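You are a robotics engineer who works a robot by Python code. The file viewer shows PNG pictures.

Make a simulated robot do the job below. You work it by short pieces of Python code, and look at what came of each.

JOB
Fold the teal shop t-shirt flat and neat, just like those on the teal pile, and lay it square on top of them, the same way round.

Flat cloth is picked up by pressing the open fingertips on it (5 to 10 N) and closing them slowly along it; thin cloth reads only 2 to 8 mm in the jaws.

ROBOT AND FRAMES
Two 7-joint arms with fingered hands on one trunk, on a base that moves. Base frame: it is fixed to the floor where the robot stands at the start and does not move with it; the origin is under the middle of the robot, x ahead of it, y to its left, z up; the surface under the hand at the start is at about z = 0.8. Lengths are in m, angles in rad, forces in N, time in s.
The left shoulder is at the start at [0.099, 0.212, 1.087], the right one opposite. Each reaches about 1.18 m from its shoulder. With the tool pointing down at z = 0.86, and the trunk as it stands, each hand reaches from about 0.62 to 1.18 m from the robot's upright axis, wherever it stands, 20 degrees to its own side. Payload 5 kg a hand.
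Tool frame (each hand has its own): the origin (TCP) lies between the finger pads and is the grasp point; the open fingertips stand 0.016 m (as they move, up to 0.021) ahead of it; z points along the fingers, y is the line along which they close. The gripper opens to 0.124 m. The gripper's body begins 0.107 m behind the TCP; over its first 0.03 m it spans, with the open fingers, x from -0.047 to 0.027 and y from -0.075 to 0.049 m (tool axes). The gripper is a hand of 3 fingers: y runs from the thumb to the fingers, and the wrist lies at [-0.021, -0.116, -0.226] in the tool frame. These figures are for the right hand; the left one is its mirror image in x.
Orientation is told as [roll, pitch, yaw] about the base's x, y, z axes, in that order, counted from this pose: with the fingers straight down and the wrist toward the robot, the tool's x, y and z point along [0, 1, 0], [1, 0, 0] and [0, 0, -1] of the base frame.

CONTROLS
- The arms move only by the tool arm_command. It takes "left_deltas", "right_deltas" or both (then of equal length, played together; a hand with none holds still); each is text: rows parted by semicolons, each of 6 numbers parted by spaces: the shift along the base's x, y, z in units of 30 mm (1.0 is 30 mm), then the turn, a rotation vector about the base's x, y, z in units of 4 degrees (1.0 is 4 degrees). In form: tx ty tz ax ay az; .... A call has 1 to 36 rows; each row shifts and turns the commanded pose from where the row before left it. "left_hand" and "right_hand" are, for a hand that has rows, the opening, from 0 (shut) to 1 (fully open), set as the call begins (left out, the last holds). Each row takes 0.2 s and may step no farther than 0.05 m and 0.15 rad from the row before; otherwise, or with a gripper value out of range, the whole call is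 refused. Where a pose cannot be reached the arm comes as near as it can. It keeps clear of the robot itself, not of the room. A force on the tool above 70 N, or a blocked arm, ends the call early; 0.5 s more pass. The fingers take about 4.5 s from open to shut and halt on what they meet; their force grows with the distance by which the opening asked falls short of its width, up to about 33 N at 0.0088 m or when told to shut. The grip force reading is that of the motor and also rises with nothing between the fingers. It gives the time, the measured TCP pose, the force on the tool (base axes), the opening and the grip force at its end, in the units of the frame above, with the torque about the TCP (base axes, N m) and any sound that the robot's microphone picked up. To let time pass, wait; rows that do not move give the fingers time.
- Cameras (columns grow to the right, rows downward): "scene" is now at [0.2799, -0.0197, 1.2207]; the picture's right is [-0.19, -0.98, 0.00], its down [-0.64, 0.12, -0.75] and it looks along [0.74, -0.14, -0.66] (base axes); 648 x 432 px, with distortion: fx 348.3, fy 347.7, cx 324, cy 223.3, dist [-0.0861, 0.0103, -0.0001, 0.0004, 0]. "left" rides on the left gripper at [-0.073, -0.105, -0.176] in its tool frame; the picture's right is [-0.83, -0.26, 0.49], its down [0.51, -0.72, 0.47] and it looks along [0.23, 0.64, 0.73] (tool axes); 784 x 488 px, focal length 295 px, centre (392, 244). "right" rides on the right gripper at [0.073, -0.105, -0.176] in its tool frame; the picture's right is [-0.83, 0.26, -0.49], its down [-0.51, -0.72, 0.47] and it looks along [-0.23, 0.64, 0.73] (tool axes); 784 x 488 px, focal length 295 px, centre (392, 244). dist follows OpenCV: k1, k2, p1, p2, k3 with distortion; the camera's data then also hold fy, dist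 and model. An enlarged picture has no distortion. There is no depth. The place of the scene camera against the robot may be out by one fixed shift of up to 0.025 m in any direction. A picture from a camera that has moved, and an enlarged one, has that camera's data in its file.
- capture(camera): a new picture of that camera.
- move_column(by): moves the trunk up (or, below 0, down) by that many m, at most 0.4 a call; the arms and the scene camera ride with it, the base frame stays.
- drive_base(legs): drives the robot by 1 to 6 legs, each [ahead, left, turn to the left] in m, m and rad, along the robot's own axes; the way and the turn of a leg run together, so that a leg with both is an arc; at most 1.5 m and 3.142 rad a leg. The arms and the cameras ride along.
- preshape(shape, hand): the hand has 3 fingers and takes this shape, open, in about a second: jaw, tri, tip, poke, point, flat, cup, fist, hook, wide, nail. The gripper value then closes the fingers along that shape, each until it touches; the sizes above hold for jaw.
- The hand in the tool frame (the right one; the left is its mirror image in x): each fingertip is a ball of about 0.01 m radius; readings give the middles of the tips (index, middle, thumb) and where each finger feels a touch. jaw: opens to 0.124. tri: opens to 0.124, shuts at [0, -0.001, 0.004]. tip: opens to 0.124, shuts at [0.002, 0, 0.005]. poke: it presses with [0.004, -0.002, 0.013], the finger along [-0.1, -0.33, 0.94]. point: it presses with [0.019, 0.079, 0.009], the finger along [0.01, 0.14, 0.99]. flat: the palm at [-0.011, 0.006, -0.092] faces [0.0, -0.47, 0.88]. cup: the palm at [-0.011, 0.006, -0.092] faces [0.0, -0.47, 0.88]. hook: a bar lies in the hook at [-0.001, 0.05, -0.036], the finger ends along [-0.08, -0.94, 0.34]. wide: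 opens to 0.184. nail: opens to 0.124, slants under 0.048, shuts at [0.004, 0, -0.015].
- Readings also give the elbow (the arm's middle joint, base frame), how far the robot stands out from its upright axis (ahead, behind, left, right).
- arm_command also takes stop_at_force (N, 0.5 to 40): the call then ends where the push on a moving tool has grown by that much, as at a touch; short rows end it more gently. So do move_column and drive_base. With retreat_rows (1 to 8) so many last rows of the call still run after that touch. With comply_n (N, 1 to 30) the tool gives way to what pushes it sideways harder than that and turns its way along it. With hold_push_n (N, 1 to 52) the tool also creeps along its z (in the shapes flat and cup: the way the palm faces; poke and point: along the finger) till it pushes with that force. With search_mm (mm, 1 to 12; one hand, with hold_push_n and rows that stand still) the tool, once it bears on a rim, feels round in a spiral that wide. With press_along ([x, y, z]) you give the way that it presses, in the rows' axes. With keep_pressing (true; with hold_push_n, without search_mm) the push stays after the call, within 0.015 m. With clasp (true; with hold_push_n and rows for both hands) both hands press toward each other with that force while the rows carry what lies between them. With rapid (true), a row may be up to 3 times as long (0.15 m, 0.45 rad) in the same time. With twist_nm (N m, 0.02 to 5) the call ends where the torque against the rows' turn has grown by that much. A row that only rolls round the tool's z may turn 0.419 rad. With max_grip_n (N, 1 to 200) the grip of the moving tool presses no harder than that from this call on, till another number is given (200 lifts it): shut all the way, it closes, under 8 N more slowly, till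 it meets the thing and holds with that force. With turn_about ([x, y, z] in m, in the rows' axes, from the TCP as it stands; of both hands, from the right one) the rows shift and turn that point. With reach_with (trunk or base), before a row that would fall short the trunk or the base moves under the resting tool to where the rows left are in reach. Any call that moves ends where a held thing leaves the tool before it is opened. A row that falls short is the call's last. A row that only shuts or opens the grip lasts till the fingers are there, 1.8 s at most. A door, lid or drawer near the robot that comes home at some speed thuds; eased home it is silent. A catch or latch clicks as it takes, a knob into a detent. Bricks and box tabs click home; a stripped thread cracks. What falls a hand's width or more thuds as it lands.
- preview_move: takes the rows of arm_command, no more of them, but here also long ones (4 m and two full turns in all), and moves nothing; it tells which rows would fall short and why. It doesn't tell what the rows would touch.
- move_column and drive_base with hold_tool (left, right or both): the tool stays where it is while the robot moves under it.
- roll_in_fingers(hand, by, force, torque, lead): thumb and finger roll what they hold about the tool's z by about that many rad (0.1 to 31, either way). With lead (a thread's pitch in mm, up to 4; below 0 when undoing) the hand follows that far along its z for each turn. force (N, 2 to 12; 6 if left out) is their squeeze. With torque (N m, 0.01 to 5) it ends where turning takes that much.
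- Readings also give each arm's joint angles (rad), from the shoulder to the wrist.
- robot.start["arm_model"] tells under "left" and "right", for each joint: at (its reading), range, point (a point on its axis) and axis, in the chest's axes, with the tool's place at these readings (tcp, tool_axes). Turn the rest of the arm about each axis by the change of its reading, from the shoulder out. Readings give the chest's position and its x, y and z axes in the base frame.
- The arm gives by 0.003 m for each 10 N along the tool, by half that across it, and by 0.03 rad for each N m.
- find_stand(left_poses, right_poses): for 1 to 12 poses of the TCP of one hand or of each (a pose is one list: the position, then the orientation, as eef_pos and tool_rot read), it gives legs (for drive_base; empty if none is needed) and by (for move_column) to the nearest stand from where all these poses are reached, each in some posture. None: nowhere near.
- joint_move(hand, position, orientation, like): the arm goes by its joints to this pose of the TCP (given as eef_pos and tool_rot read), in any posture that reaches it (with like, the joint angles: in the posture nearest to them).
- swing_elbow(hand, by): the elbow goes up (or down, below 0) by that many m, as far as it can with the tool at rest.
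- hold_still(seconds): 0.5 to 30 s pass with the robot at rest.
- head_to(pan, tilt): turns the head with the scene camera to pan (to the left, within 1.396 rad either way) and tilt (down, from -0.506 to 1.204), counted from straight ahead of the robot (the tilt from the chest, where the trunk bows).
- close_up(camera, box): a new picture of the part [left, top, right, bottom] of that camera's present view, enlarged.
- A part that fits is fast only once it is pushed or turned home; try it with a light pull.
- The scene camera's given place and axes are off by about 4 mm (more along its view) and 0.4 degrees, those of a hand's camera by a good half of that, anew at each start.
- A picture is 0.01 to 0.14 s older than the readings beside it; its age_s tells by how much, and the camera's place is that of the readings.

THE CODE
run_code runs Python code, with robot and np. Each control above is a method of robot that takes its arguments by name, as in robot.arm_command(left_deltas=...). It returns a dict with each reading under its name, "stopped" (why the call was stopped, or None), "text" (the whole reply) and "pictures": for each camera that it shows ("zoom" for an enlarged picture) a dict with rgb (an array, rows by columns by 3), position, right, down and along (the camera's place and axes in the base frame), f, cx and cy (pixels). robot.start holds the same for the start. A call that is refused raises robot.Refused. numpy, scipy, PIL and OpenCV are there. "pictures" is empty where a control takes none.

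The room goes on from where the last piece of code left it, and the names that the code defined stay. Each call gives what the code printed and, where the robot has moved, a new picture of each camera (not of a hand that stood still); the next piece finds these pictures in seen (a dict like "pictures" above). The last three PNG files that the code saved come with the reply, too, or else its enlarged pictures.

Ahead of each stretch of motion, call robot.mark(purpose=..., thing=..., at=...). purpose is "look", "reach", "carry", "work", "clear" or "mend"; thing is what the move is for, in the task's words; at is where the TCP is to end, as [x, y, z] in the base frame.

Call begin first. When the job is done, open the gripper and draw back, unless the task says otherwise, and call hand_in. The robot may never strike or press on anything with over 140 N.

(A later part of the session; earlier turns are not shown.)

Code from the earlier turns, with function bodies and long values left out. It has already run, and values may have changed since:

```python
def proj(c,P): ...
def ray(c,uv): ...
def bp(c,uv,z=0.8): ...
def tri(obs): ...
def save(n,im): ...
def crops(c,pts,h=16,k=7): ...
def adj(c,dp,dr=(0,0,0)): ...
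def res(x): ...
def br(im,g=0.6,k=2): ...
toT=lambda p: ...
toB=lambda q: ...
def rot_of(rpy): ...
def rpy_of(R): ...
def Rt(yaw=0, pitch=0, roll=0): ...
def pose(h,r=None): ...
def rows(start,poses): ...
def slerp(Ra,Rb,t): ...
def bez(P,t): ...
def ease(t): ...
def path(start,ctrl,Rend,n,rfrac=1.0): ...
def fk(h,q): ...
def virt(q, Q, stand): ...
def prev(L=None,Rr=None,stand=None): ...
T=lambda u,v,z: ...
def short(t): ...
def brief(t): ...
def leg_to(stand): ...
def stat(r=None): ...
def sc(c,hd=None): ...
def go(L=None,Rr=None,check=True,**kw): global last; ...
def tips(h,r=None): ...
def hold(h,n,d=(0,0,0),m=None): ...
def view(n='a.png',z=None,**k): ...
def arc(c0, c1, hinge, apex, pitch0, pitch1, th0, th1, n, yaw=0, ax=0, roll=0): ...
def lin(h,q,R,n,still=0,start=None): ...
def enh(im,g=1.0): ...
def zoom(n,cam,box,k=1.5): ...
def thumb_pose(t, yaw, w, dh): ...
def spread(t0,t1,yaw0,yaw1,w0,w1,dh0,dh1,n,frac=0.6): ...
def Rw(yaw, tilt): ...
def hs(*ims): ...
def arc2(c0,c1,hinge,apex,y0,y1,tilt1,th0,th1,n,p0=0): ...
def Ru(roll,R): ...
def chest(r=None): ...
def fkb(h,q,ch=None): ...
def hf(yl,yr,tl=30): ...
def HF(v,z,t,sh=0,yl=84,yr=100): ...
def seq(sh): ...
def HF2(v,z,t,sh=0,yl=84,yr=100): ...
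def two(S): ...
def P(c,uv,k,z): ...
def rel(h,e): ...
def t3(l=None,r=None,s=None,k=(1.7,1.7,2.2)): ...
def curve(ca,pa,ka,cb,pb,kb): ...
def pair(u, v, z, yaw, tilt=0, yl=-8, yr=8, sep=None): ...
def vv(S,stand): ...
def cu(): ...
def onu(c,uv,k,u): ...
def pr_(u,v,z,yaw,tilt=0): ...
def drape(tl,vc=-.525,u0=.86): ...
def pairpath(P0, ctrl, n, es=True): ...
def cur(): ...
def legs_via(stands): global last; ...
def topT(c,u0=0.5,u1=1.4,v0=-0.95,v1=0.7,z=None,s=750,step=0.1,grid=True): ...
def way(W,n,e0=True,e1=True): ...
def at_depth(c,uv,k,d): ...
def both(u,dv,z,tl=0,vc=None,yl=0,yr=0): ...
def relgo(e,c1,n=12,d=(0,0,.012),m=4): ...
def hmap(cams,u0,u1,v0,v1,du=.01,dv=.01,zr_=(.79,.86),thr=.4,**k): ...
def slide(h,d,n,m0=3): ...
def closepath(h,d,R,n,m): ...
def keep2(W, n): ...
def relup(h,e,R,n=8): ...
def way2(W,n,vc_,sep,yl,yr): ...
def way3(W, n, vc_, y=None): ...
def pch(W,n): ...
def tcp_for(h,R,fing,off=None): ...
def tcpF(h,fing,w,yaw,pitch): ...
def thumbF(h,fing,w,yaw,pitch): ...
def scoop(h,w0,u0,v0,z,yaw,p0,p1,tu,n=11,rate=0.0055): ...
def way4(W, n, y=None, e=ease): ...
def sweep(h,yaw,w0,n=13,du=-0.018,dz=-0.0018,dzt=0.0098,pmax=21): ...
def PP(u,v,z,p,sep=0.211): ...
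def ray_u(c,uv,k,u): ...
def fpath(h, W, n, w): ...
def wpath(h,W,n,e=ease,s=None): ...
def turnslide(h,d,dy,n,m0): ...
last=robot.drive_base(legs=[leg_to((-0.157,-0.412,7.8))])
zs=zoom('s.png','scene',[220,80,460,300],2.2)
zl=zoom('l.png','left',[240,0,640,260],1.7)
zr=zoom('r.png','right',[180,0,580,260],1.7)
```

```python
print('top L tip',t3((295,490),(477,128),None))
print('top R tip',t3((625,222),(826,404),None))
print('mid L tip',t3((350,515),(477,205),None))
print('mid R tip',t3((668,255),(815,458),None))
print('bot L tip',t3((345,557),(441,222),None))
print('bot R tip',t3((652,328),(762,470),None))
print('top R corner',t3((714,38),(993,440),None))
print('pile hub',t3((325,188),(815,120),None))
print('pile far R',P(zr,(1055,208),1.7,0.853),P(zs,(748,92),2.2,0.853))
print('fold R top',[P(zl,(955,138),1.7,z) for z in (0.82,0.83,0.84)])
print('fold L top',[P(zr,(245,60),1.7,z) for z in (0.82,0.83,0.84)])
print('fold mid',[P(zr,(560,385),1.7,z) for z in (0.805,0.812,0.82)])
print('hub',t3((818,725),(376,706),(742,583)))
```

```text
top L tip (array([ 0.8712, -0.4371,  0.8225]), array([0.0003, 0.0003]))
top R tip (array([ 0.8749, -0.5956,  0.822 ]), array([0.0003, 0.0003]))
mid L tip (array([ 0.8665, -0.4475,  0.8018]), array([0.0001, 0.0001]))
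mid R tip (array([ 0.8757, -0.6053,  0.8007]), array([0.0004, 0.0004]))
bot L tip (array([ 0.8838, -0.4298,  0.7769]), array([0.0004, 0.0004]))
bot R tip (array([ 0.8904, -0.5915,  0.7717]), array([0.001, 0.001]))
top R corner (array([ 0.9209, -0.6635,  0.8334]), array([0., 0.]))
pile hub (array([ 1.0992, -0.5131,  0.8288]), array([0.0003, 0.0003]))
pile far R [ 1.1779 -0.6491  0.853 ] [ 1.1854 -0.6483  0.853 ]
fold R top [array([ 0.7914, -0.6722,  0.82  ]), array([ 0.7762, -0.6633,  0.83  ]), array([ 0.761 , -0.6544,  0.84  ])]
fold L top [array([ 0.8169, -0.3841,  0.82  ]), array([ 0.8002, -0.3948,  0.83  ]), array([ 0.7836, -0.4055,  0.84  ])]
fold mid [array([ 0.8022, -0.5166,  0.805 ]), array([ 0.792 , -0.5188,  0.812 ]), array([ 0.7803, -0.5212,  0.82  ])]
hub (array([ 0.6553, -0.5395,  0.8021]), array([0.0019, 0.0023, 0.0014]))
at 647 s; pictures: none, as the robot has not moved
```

```python
go(slide('left',(-0.025,0.013,0),5,0),slide('right',(-0.024,0.013,0),5,0),hold_push_n=3.5,press_along=[0,0,-1])
robot.mark(purpose='reach',thing='folded teal t-shirt: its folded edge',at=list(map(float,T(0.765,-0.415,0.817))))
a,b=toT(pose('left')[0]),toT(pose('right')[0])
L=path(pose('left'),[T(a[0],a[1],0.875),T(0.70,-0.418,0.90),T(0.757,-0.415,0.885)],Rt(-5,6),10)
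Rr=path(pose('right'),[T(b[0],b[1],0.875),T(0.70,-0.625,0.90),T(0.757,-0.625,0.885)],Rt(5,6),10)
go(L,Rr,left_hand=0.034/0.124,right_hand=0.034/0.124)
zs=zoom('s.png','scene',[240,130,450,310],2.2)
zl=zoom('l.png','left',[330,100,784,488],1.7)
zr=zoom('r.png','right',[0,100,450,488],1.7)
```

```text
t 648.1 stopped None
left [ 0.6053 -0.4354  0.8209] ypr [-4.1 -0.3 -0.1] F [ 0.6 -0.6  3. ] w 0.031 g 0.7 q [1.948, 0.393, -1.361, 1.847, 0.768, -1.492, 1.187] elb [0.33 0.   0.98]
right [ 0.6054 -0.6256  0.8227] ypr [ 4.8 -0.2  0.3] F [ 0.9 -1.3  3.1] w 0.0281 g 0.6 q [-0.473, 2.046, 0.915, 2.084, 1.0, -0.956, 1.25] elb [ 0.24 -1.    1.18]
base [-0.1589 -0.4247] 7.2 chest [-0.076  -0.4143  1.0985]
t 650.9 stopped None
left [ 0.7571 -0.4143  0.8829] ypr [-4.9  6.2  0.1] F [-1.1  0.2 -0.2] w 0.0322 g 0.0 q [2.073, 0.229, -1.288, 1.293, 0.99, -1.403, 0.806] elb [ 0.37 -0.07  1.04]
right [ 0.7567 -0.6244  0.8825] ypr [5.  6.4 0.2] F [-0.2 -0.2 -0.7] w 0.0331 g 0.1 q [-0.504, 2.295, 0.991, 1.567, 1.475, -0.93, 0.815] elb [ 0.32 -0.92  1.21]
base [-0.1589 -0.4247] 7.2 chest [-0.0753 -0.4141  1.0983]
at 651 s; pictures: scene, right, left, s.png, l.png, r.png
```

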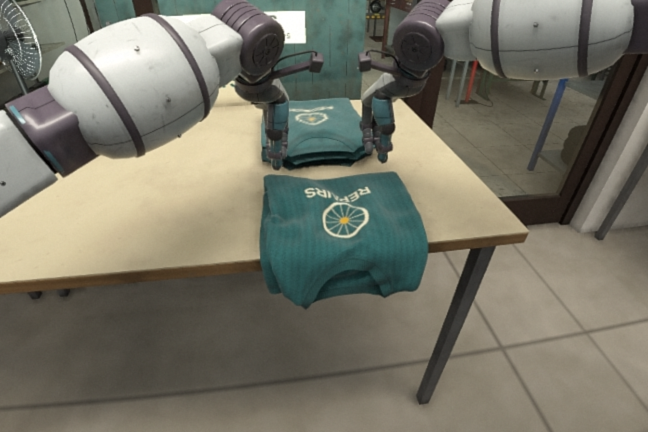

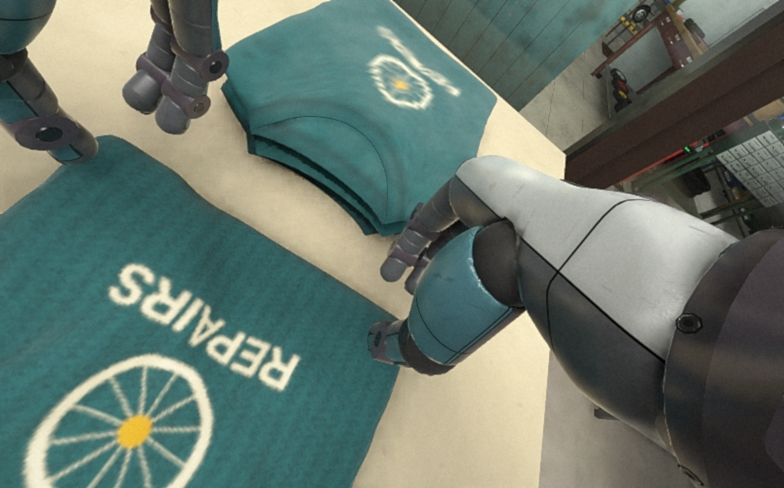

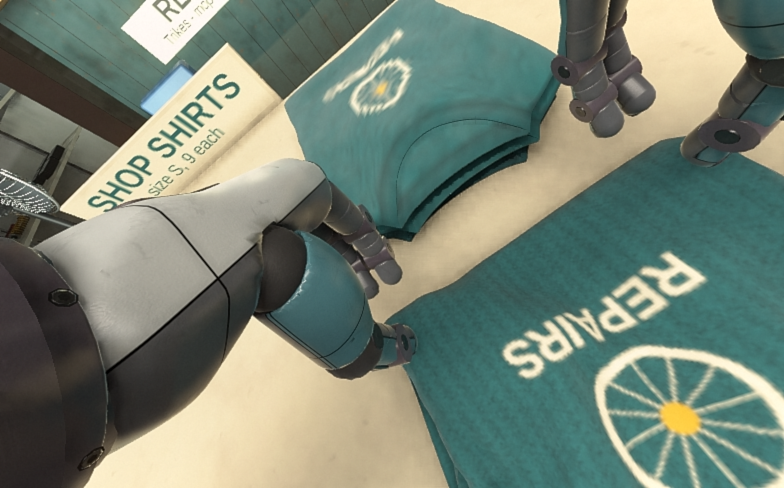

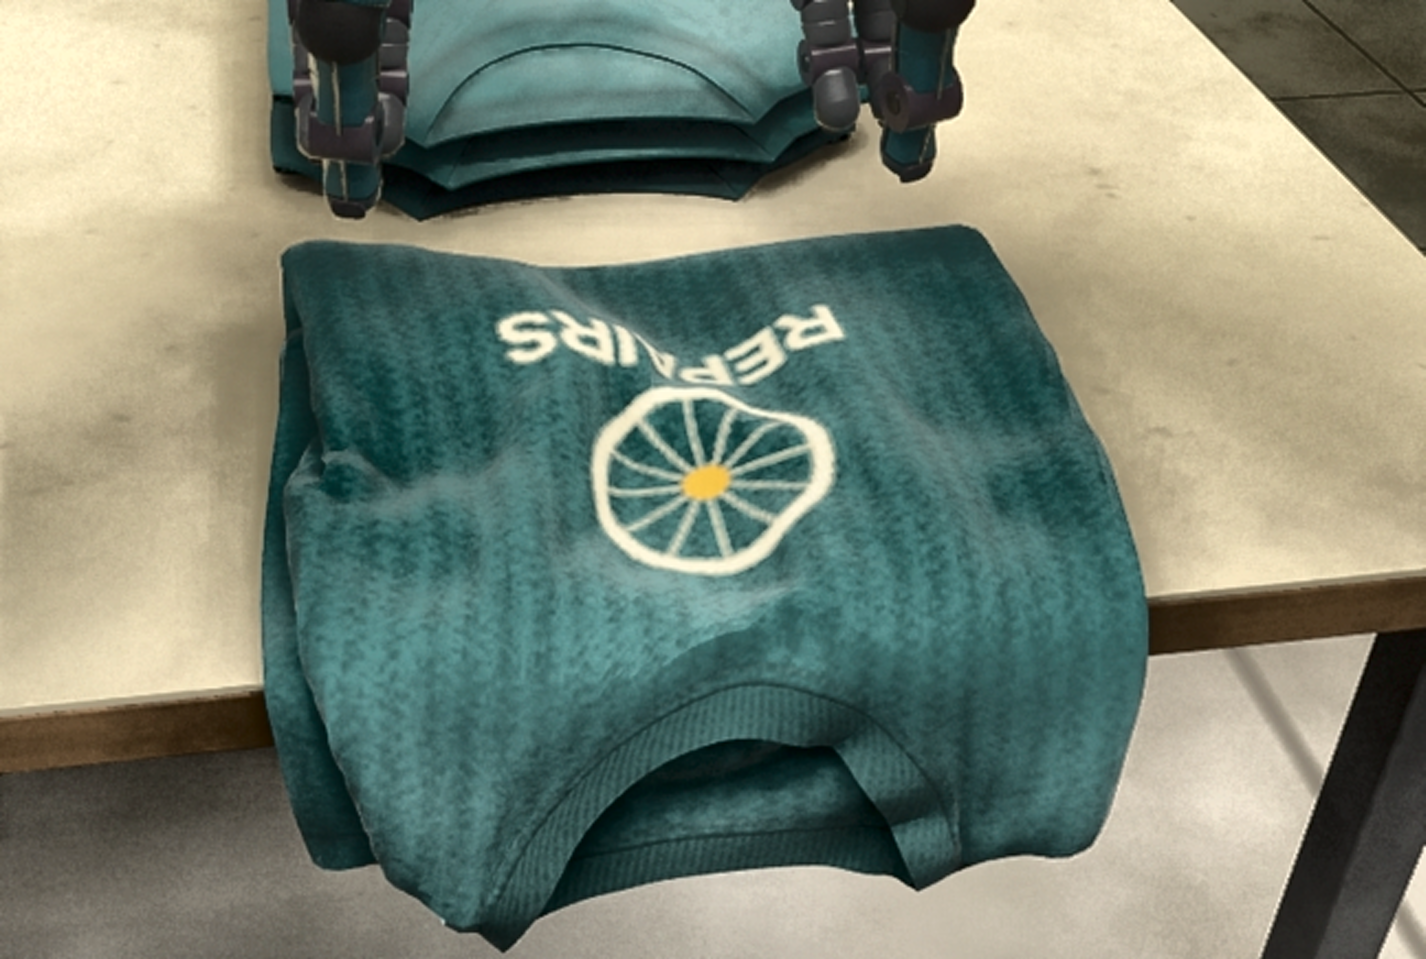

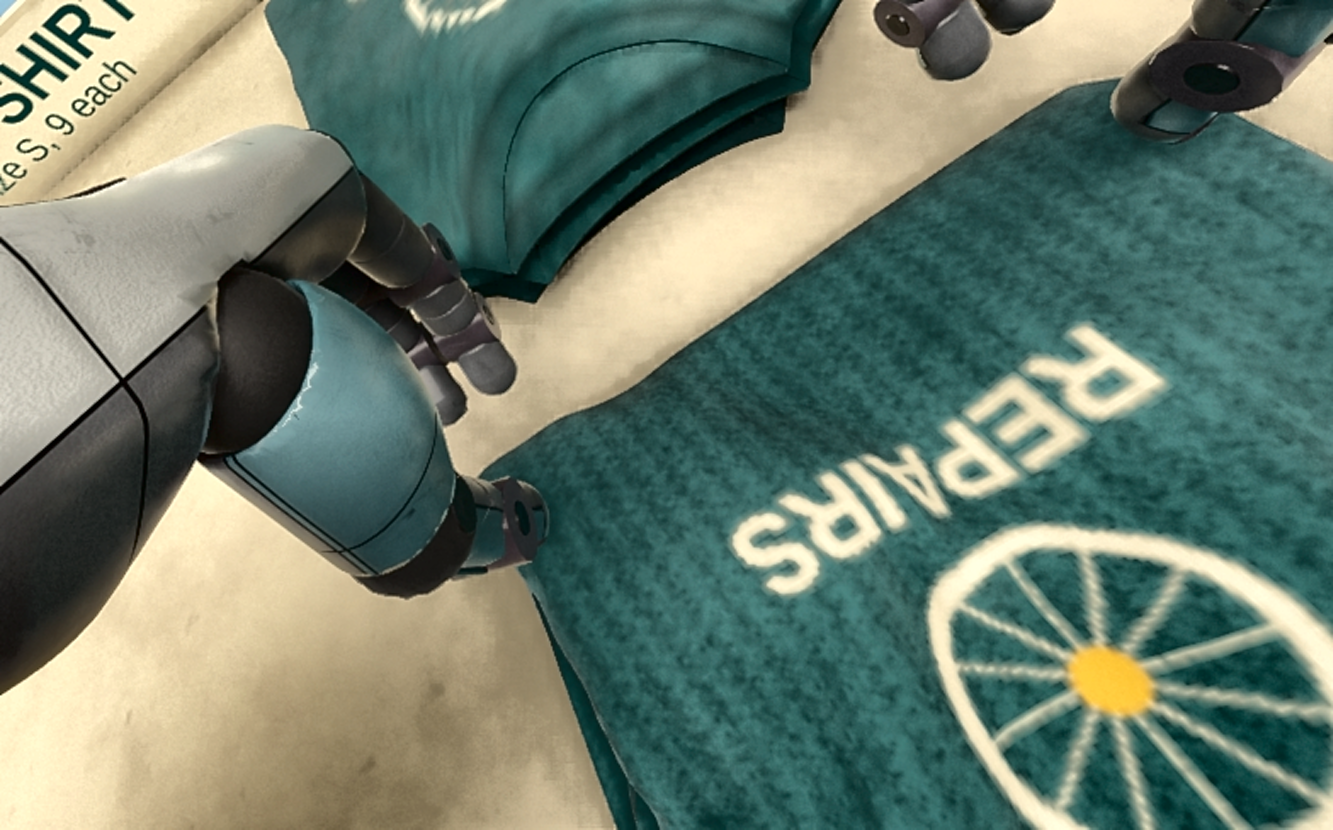

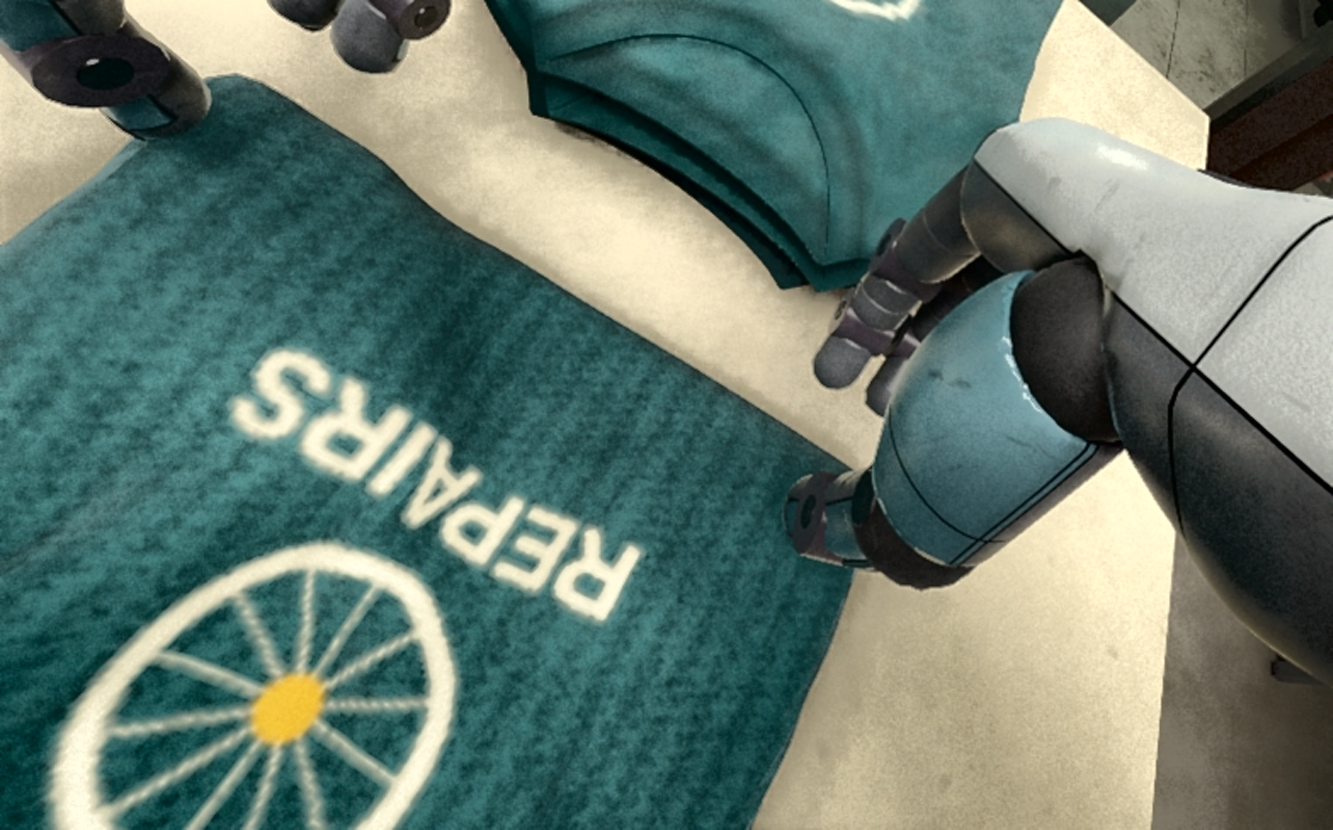

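```python
for z in (0.815,0.825):
    print(z,'L',[P(zl,p,1.7,z)[:2] for p in[(487,470),(555,422),(630,388),(800,270),(1075,88)]])
    print(z,'R',[P(zr,p,1.7,z)[:2] for p in[(230,75),(370,152),(460,228),(700,378),(845,462)]])
print('fold L',t3((490,468),(225,76),(297,244)))
print('fold R',t3((1080,86),None,(965,227)))
print('pile tips',t3((535,302),(532,112),(420,218)),t3((783,132),(782,288),(740,198)),t3((515,273),(535,72),(422,142)),t3((795,68),(823,265),(755,122)))
print('L tip',P(zs,(503,950),2.2,0.72),P(zs,(503,950),2.2,0.74))
```

```text
0.815 L [array([ 0.7794, -0.3826]), array([ 0.7808, -0.4209]), array([ 0.7749, -0.4569]), array([ 0.7775, -0.5403]), array([ 0.7782, -0.6555])]
0.815 R [array([ 0.7746, -0.3742]), array([ 0.7795, -0.4249]), array([ 0.7736, -0.4679]), array([ 0.7761, -0.5786]), array([ 0.7805, -0.6539])]
0.825 L [array([ 0.775 , -0.3864]), array([ 0.7763, -0.4232]), array([ 0.7707, -0.4578]), array([ 0.7732, -0.5379]), array([ 0.7739, -0.6486])]
0.825 R [array([ 0.7703, -0.3815]), array([ 0.7751, -0.4303]), array([ 0.7694, -0.4716]), array([ 0.7718, -0.5779]), array([ 0.776 , -0.6503])]
fold L (array([ 0.7677, -0.3891,  0.8358]), array([0.004 , 0.0031, 0.0024]))
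fold R (array([ 0.7809, -0.6663,  0.8114]), array([0.0056, 0.0056]))
pile tips (array([ 0.8525, -0.4398,  0.7959]), array([0.0026, 0.0031, 0.0015])) (array([ 0.8519, -0.5873,  0.7952]), array([0.0036, 0.0029, 0.0016])) (array([ 0.8446, -0.4441,  0.8363]), array([0.0017, 0.0045, 0.0032])) (array([ 0.8487, -0.5934,  0.8353]), array([0.0022, 0.0032, 0.002 ]))
L tip [ 0.4998 -0.4384  0.72  ] [ 0.484  -0.4374  0.74  ]
at 651 s; pictures: none, as the robot has not moved
```

```python
w0=0.033
L=fpath('left',[(0.797,-0.418,0.85,-3,8),(0.798,-0.418,0.823,-3,8)],6,w0)
Rr=fpath('right',[(0.797,-0.622,0.85,3,8),(0.798,-0.622,0.823,3,8)],6,w0)
go(L,Rr)
zz=(0.819,0.816,0.813,0.811,0.809,0.807,0.805)
go([tcpF('left',(0.798,-0.418,z),w0,-3,8) for z in zz],[tcpF('right',(0.798,-0.622,z),w0,3,8) for z in zz],stop_at_force=4)
print(tips('left'),tips('right'))
zl=zoom('l.png','left',[330,40,784,400],1.7)
zr=zoom('r.png','right',[0,40,450,400],1.7)
```

```text
t 652.5 stopped None
left [ 0.7715 -0.4207  0.8326] ypr [-3.2  7.8  0.2] F [-0.4 -0.   0.1] w 0.0322 g 0.1 q [2.026, 0.183, -1.302, 1.204, 0.956, -1.368, 0.803] elb [ 0.37 -0.09  1.01]
right [ 0.7717 -0.619   0.8317] ypr [3.2 7.6 0.1] F [-0.1 -0.5 -0.5] w 0.0334 g 0.0 q [-0.574, 2.347, 0.967, 1.503, 1.463, -0.881, 0.853] elb [ 0.35 -0.9   1.2 ]
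base [-0.1589 -0.4247] 7.2 chest [-0.0758 -0.4141  1.0984]
t 654.6 stopped stopped in row 7 (right hand): the force on the tool changed by as much as was asked; the commanded pose now lies on the row's line, as far along as the tool got
left [ 0.7717 -0.4205  0.8181] ypr [-3.1  8.  -0.3] F [-0.6 -0.2  2.3] w 0.0331 g 0.0 q [2.014, 0.185, -1.314, 1.197, 0.96, -1.344, 0.806] elb [ 0.37 -0.09  1.01]
right [ 0.7723 -0.6199  0.8189] ypr [ 2.6  8.3 -0.3] F [-0.4 -0.8  2.1] w 0.0348 g 0.1 q [-0.6, 2.354, 0.974, 1.489, 1.454, -0.887, 0.86] elb [ 0.35 -0.89  1.19]
base [-0.1589 -0.4247] 7.2 chest [-0.0763 -0.4141  1.0988]
  > stopped in row 7 (right hand): the force on the tool changed by as much as was asked; the commanded pose now lies on the row's line, as far along as the tool got
[[ 0.7974 -0.4292  0.8098]
 [ 0.7971 -0.4073  0.8091]
 [ 0.7432 -0.4182  0.8186]] [[ 0.7972 -0.61    0.8107]
 [ 0.7989 -0.6346  0.8111]
 [ 0.7449 -0.6217  0.8205]]
at 655 s; pictures: scene, right, left, l.png, r.png
```

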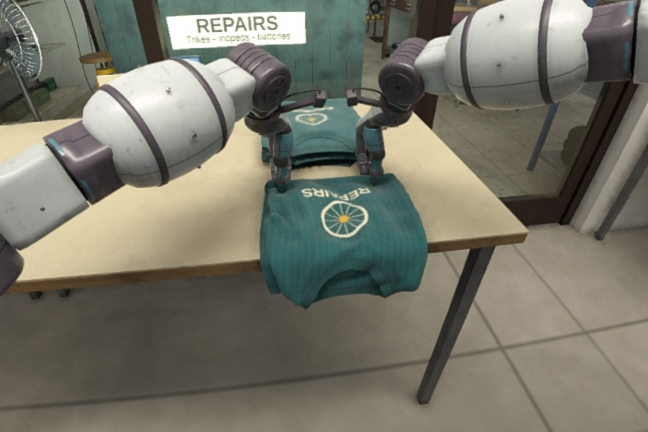

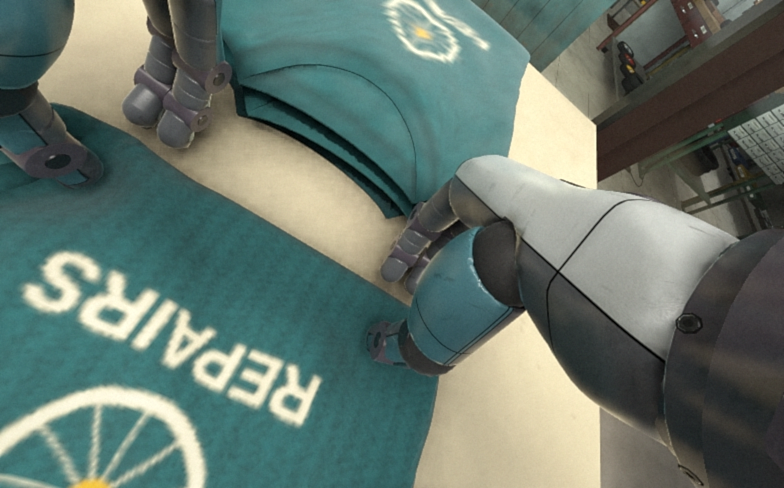

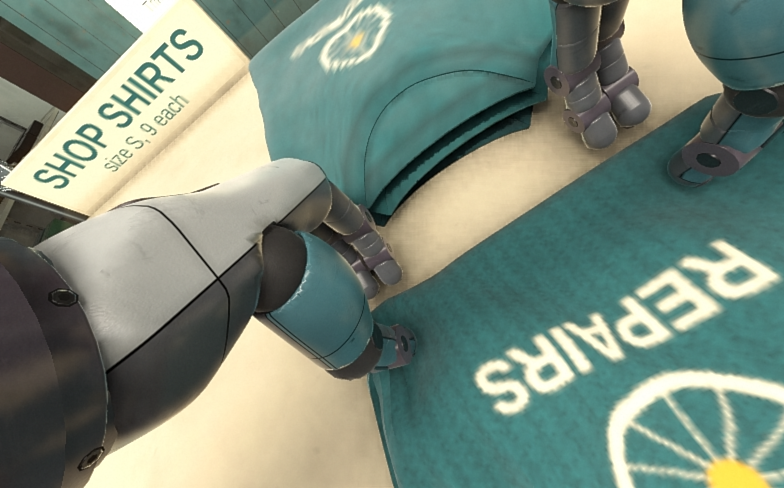

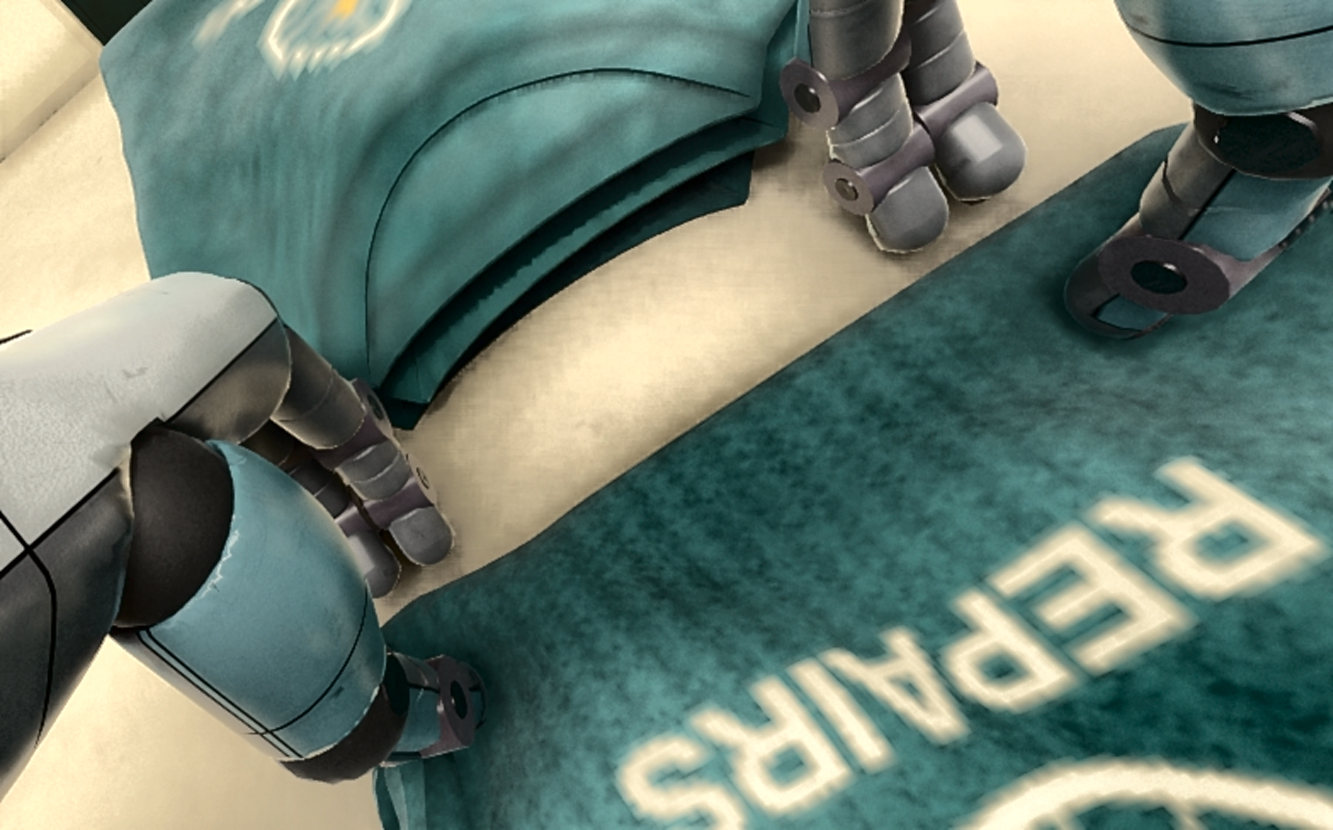

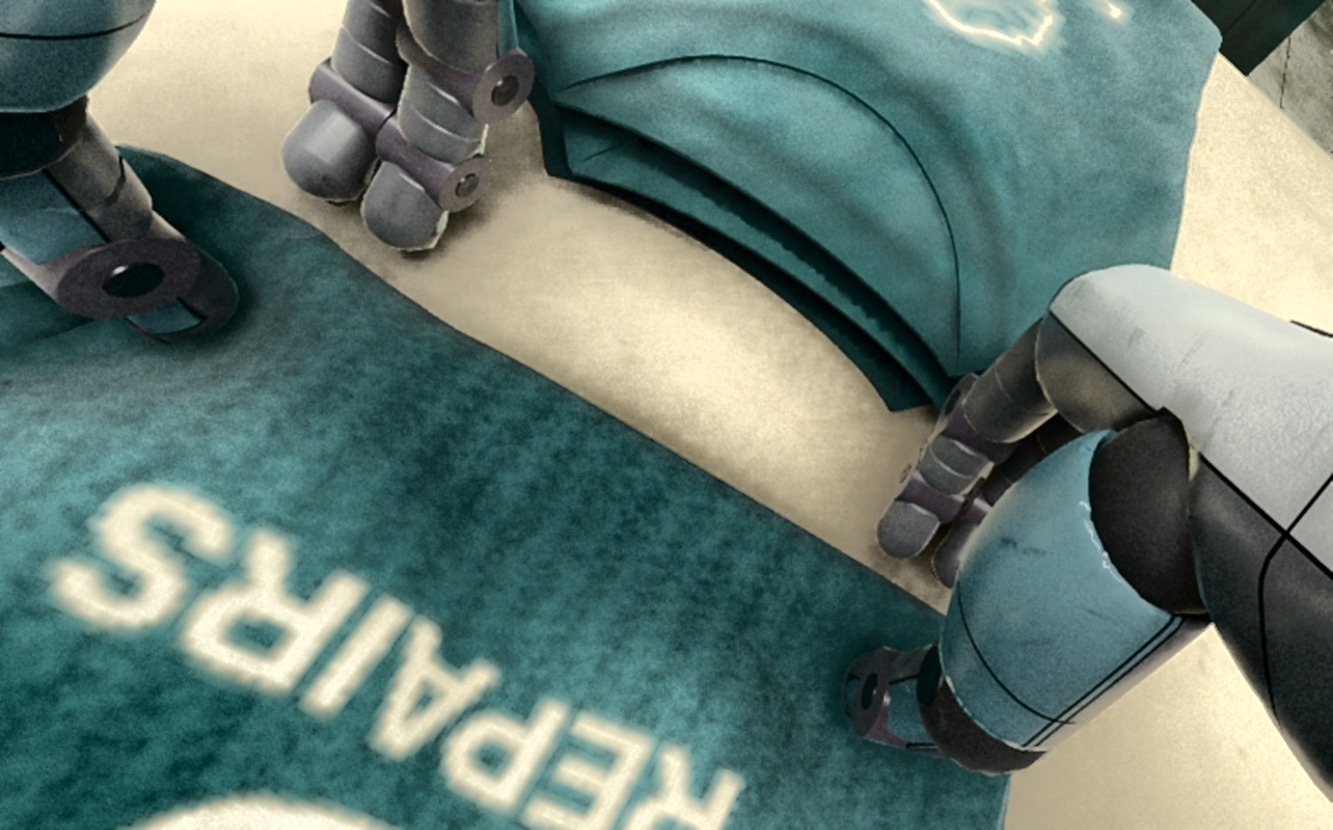

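```python
go(sweep('left',-3,0.033,n=12,du=-0.016,dz=-0.0015,dzt=0.008,pmax=18),sweep('right',3,0.034,n=12,du=-0.0165,dz=-0.0015,dzt=0.008,pmax=18),left_hand=0,right_hand=0,hold_push_n=6,press_along=[0,0,-1])
print(tips('left'),tips('right'))
zl=zoom('l.png','left',[330,40,784,400],1.7)
zr=zoom('r.png','right',[0,40,450,400],1.7)
```

```text
t 657.6 stopped None
left [ 0.7561 -0.4199  0.8163] ypr [-2.6 17.8 -0.1] F [0.8 1.3 5.9] w 0.0 g 32.8 q [2.026, 0.129, -1.288, 1.075, 1.072, -1.461, 0.726] elb [ 0.38 -0.11  1.01]
right [ 0.7553 -0.6185  0.8174] ypr [ 3.2 17.8  0.3] F [-0.4 -1.5  7.4] w 0.0 g 33.3 q [-0.623, 2.389, 1.0, 1.401, 1.649, -1.007, 0.703] elb [ 0.36 -0.88  1.18]
base [-0.1589 -0.4247] 7.2 chest [-0.0772 -0.414   1.0987]
[[ 0.7598 -0.4305  0.8097]
 [ 0.7589 -0.4105  0.8088]
 [ 0.7404 -0.4209  0.8177]] [[ 0.7582 -0.6086  0.8126]
 [ 0.7591 -0.634   0.8125]
 [ 0.739  -0.6194  0.8191]]
at 658 s; pictures: scene, right, left, l.png, r.png
```

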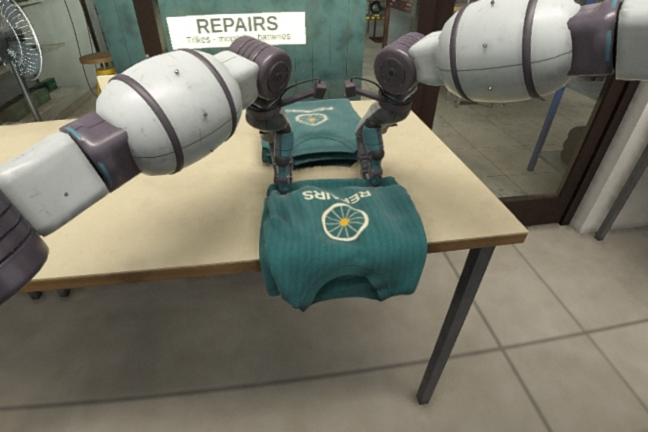

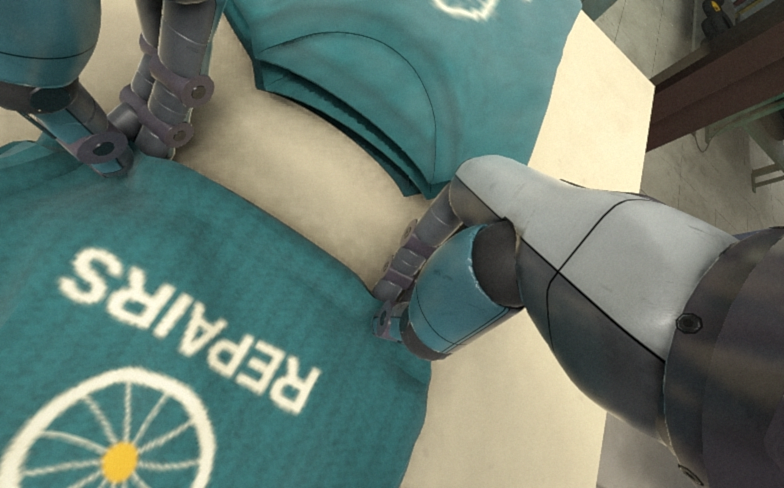

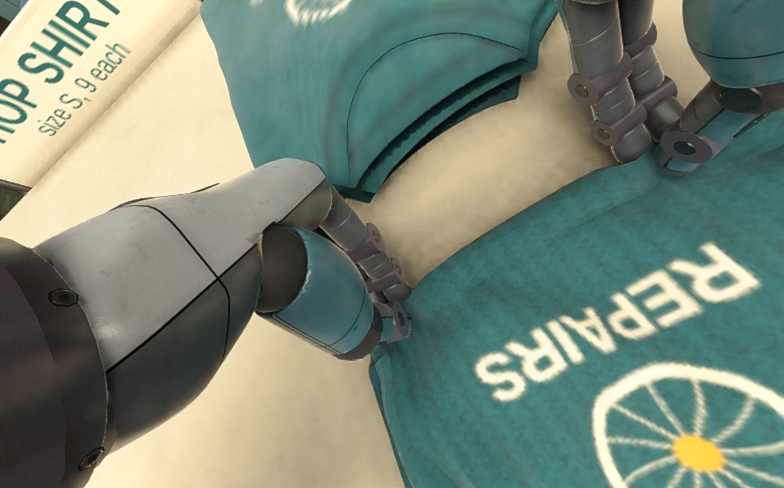

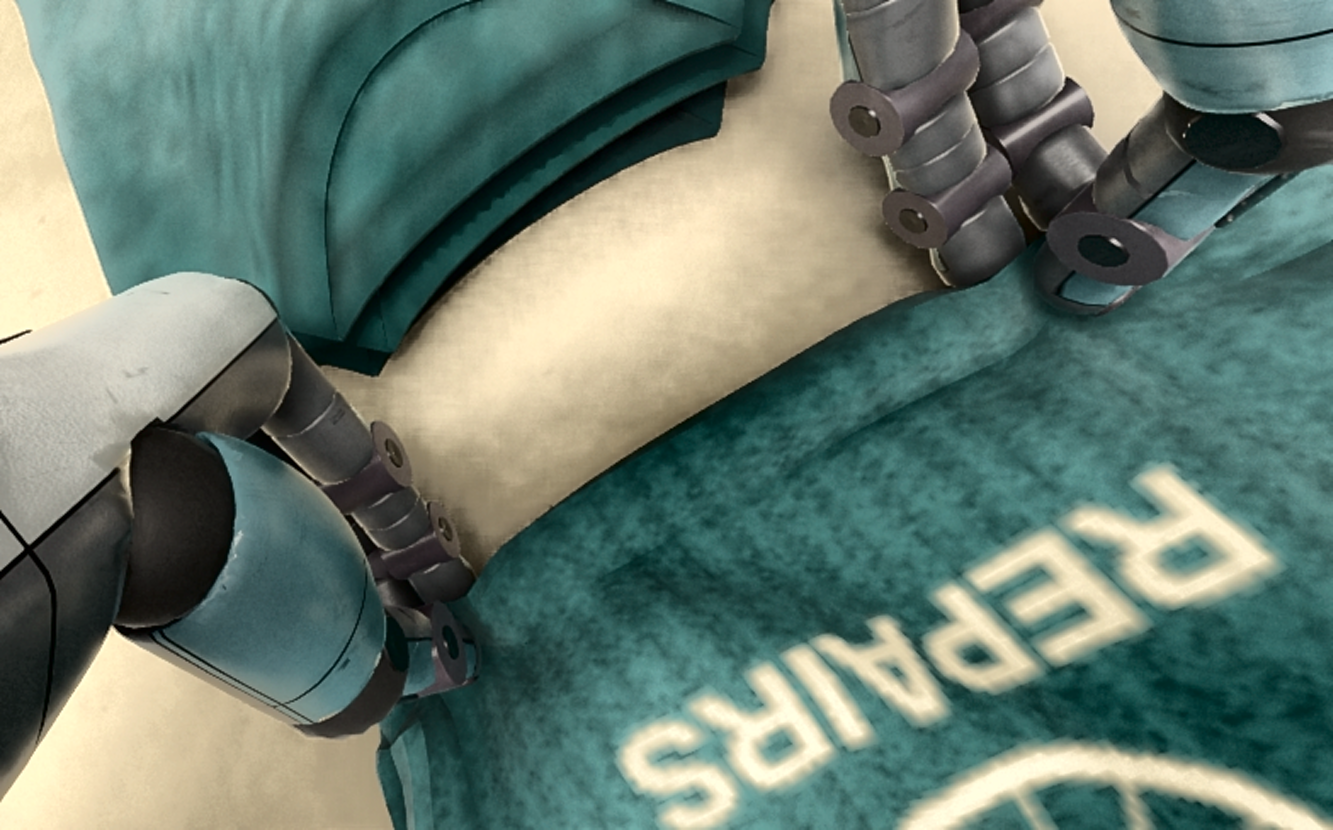

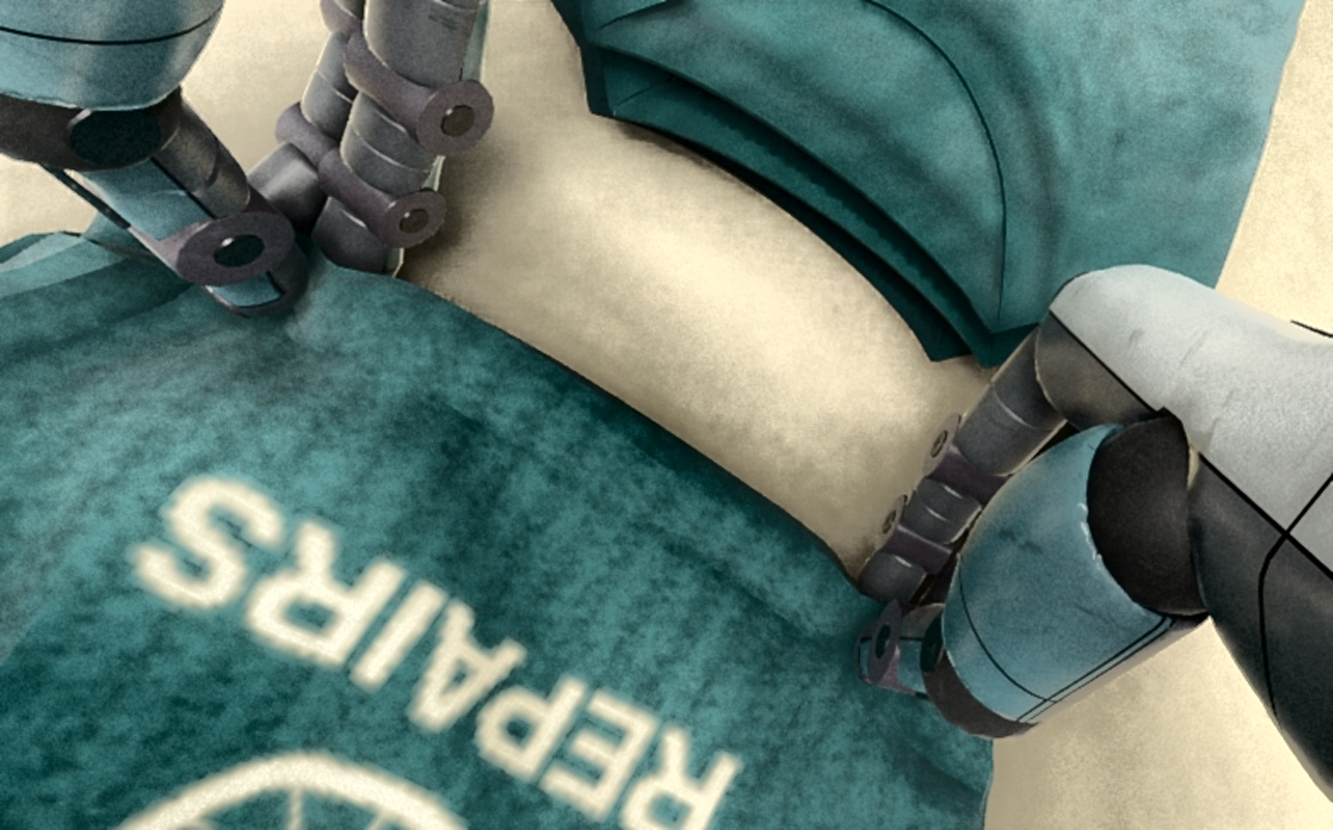

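```python
robot.mark(purpose='carry',thing='folded teal t-shirt: draw it up onto the teal pile',at=list(map(float,T(1.18,-0.42,0.875))))
Rr,s=wpath('right',[(0.772,-0.619,0.832,3,16),(0.79,-0.62,0.865,3,14),(0.81,-0.62,0.90,3,12)],8)
L,_=wpath('left',[(0.772,-0.419,0.832,-3,16),(0.79,-0.418,0.865,-3,14),(0.81,-0.418,0.90,-3,12)],8,s=s)
go(L,Rr)
zs=zoom('s.png','scene',[240,110,450,310],2.2)
```

```text
t 660.3 stopped None
left [ 0.8102 -0.4186  0.8958] ypr [-3.1 12.2  0. ] F [-0.9 -0.  -0.6] w 0.0 g 33.0 q [2.124, 0.066, -1.255, 0.922, 1.063, -1.419, 0.63] elb [ 0.39 -0.14  1.06]
right [ 0.8101 -0.6209  0.8951] ypr [ 3.1 12.2 -0.3] F [ 0.  -0.4 -0.9] w 0.0 g 33.1 q [-0.567, 2.436, 1.028, 1.279, 1.672, -1.021, 0.63] elb [ 0.37 -0.86  1.21]
base [-0.1589 -0.4247] 7.2 chest [-0.0759 -0.4141  1.0995]
at 661 s; pictures: scene, right, left, s.png
```

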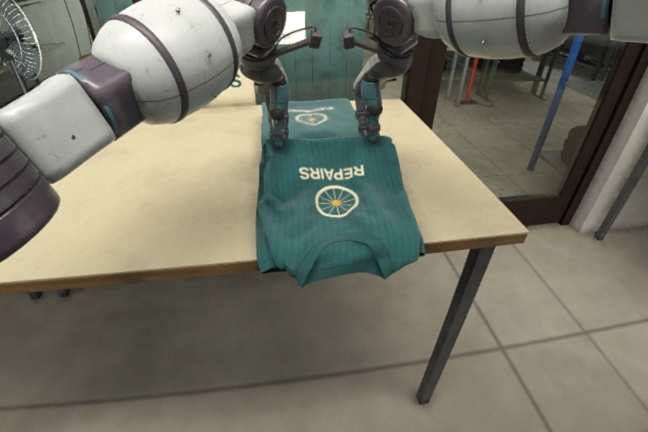

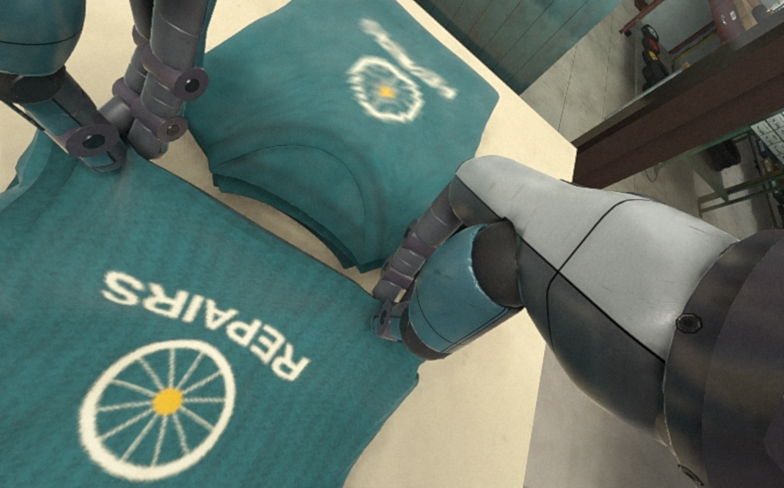

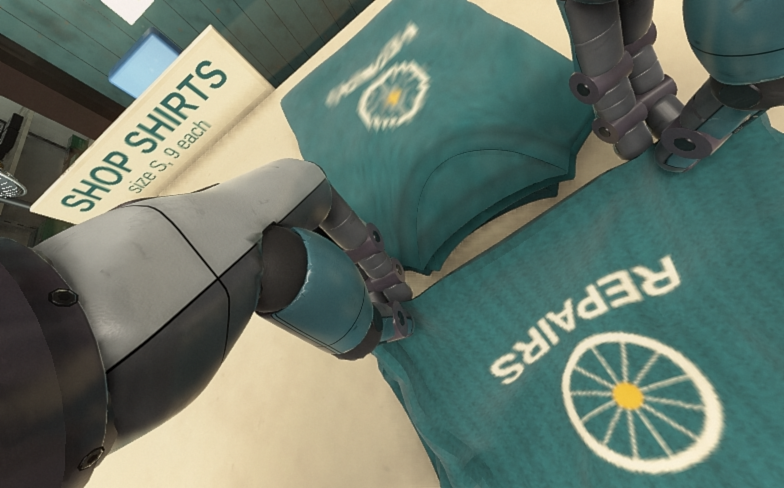

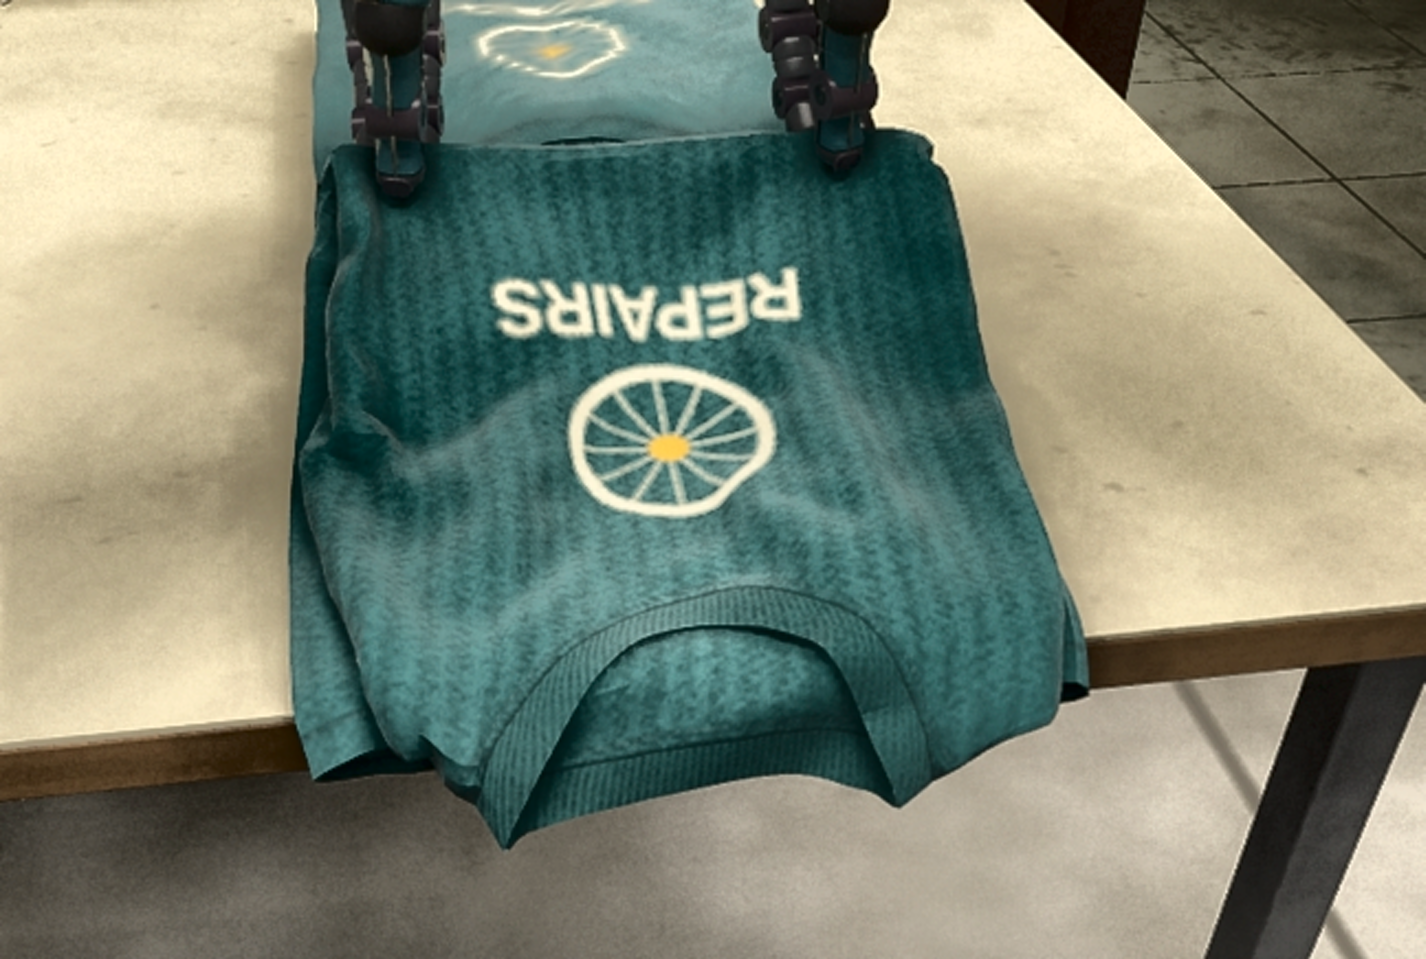

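```python
last=robot.drive_base(legs=[leg_to((0.012,-0.4235,7.4))]);stat()
zs=zoom('s.png','scene',[220,90,470,330],2.2)
```

```text
t 663.3 stopped None
left [ 0.9817 -0.4099  0.8972] ypr [-2.7 12.1 -0. ] F [-0.5 -0.2  0. ] w 0.0 g 32.6 q [2.126, 0.066, -1.253, 0.923, 1.063, -1.419, 0.632] elb [ 0.56 -0.14  1.06]
right [ 0.9839 -0.6126  0.8964] ypr [ 3.5 12.2 -0.3] F [-0.3 -0.5 -0.3] w 0.0 g 33.2 q [-0.567, 2.436, 1.028, 1.278, 1.674, -1.023, 0.628] elb [ 0.54 -0.85  1.21]
base [ 0.0151 -0.4259] 8.0 chest [ 0.0958 -0.4114  1.0996]
at 663 s; pictures: scene, right, left, s.png
```

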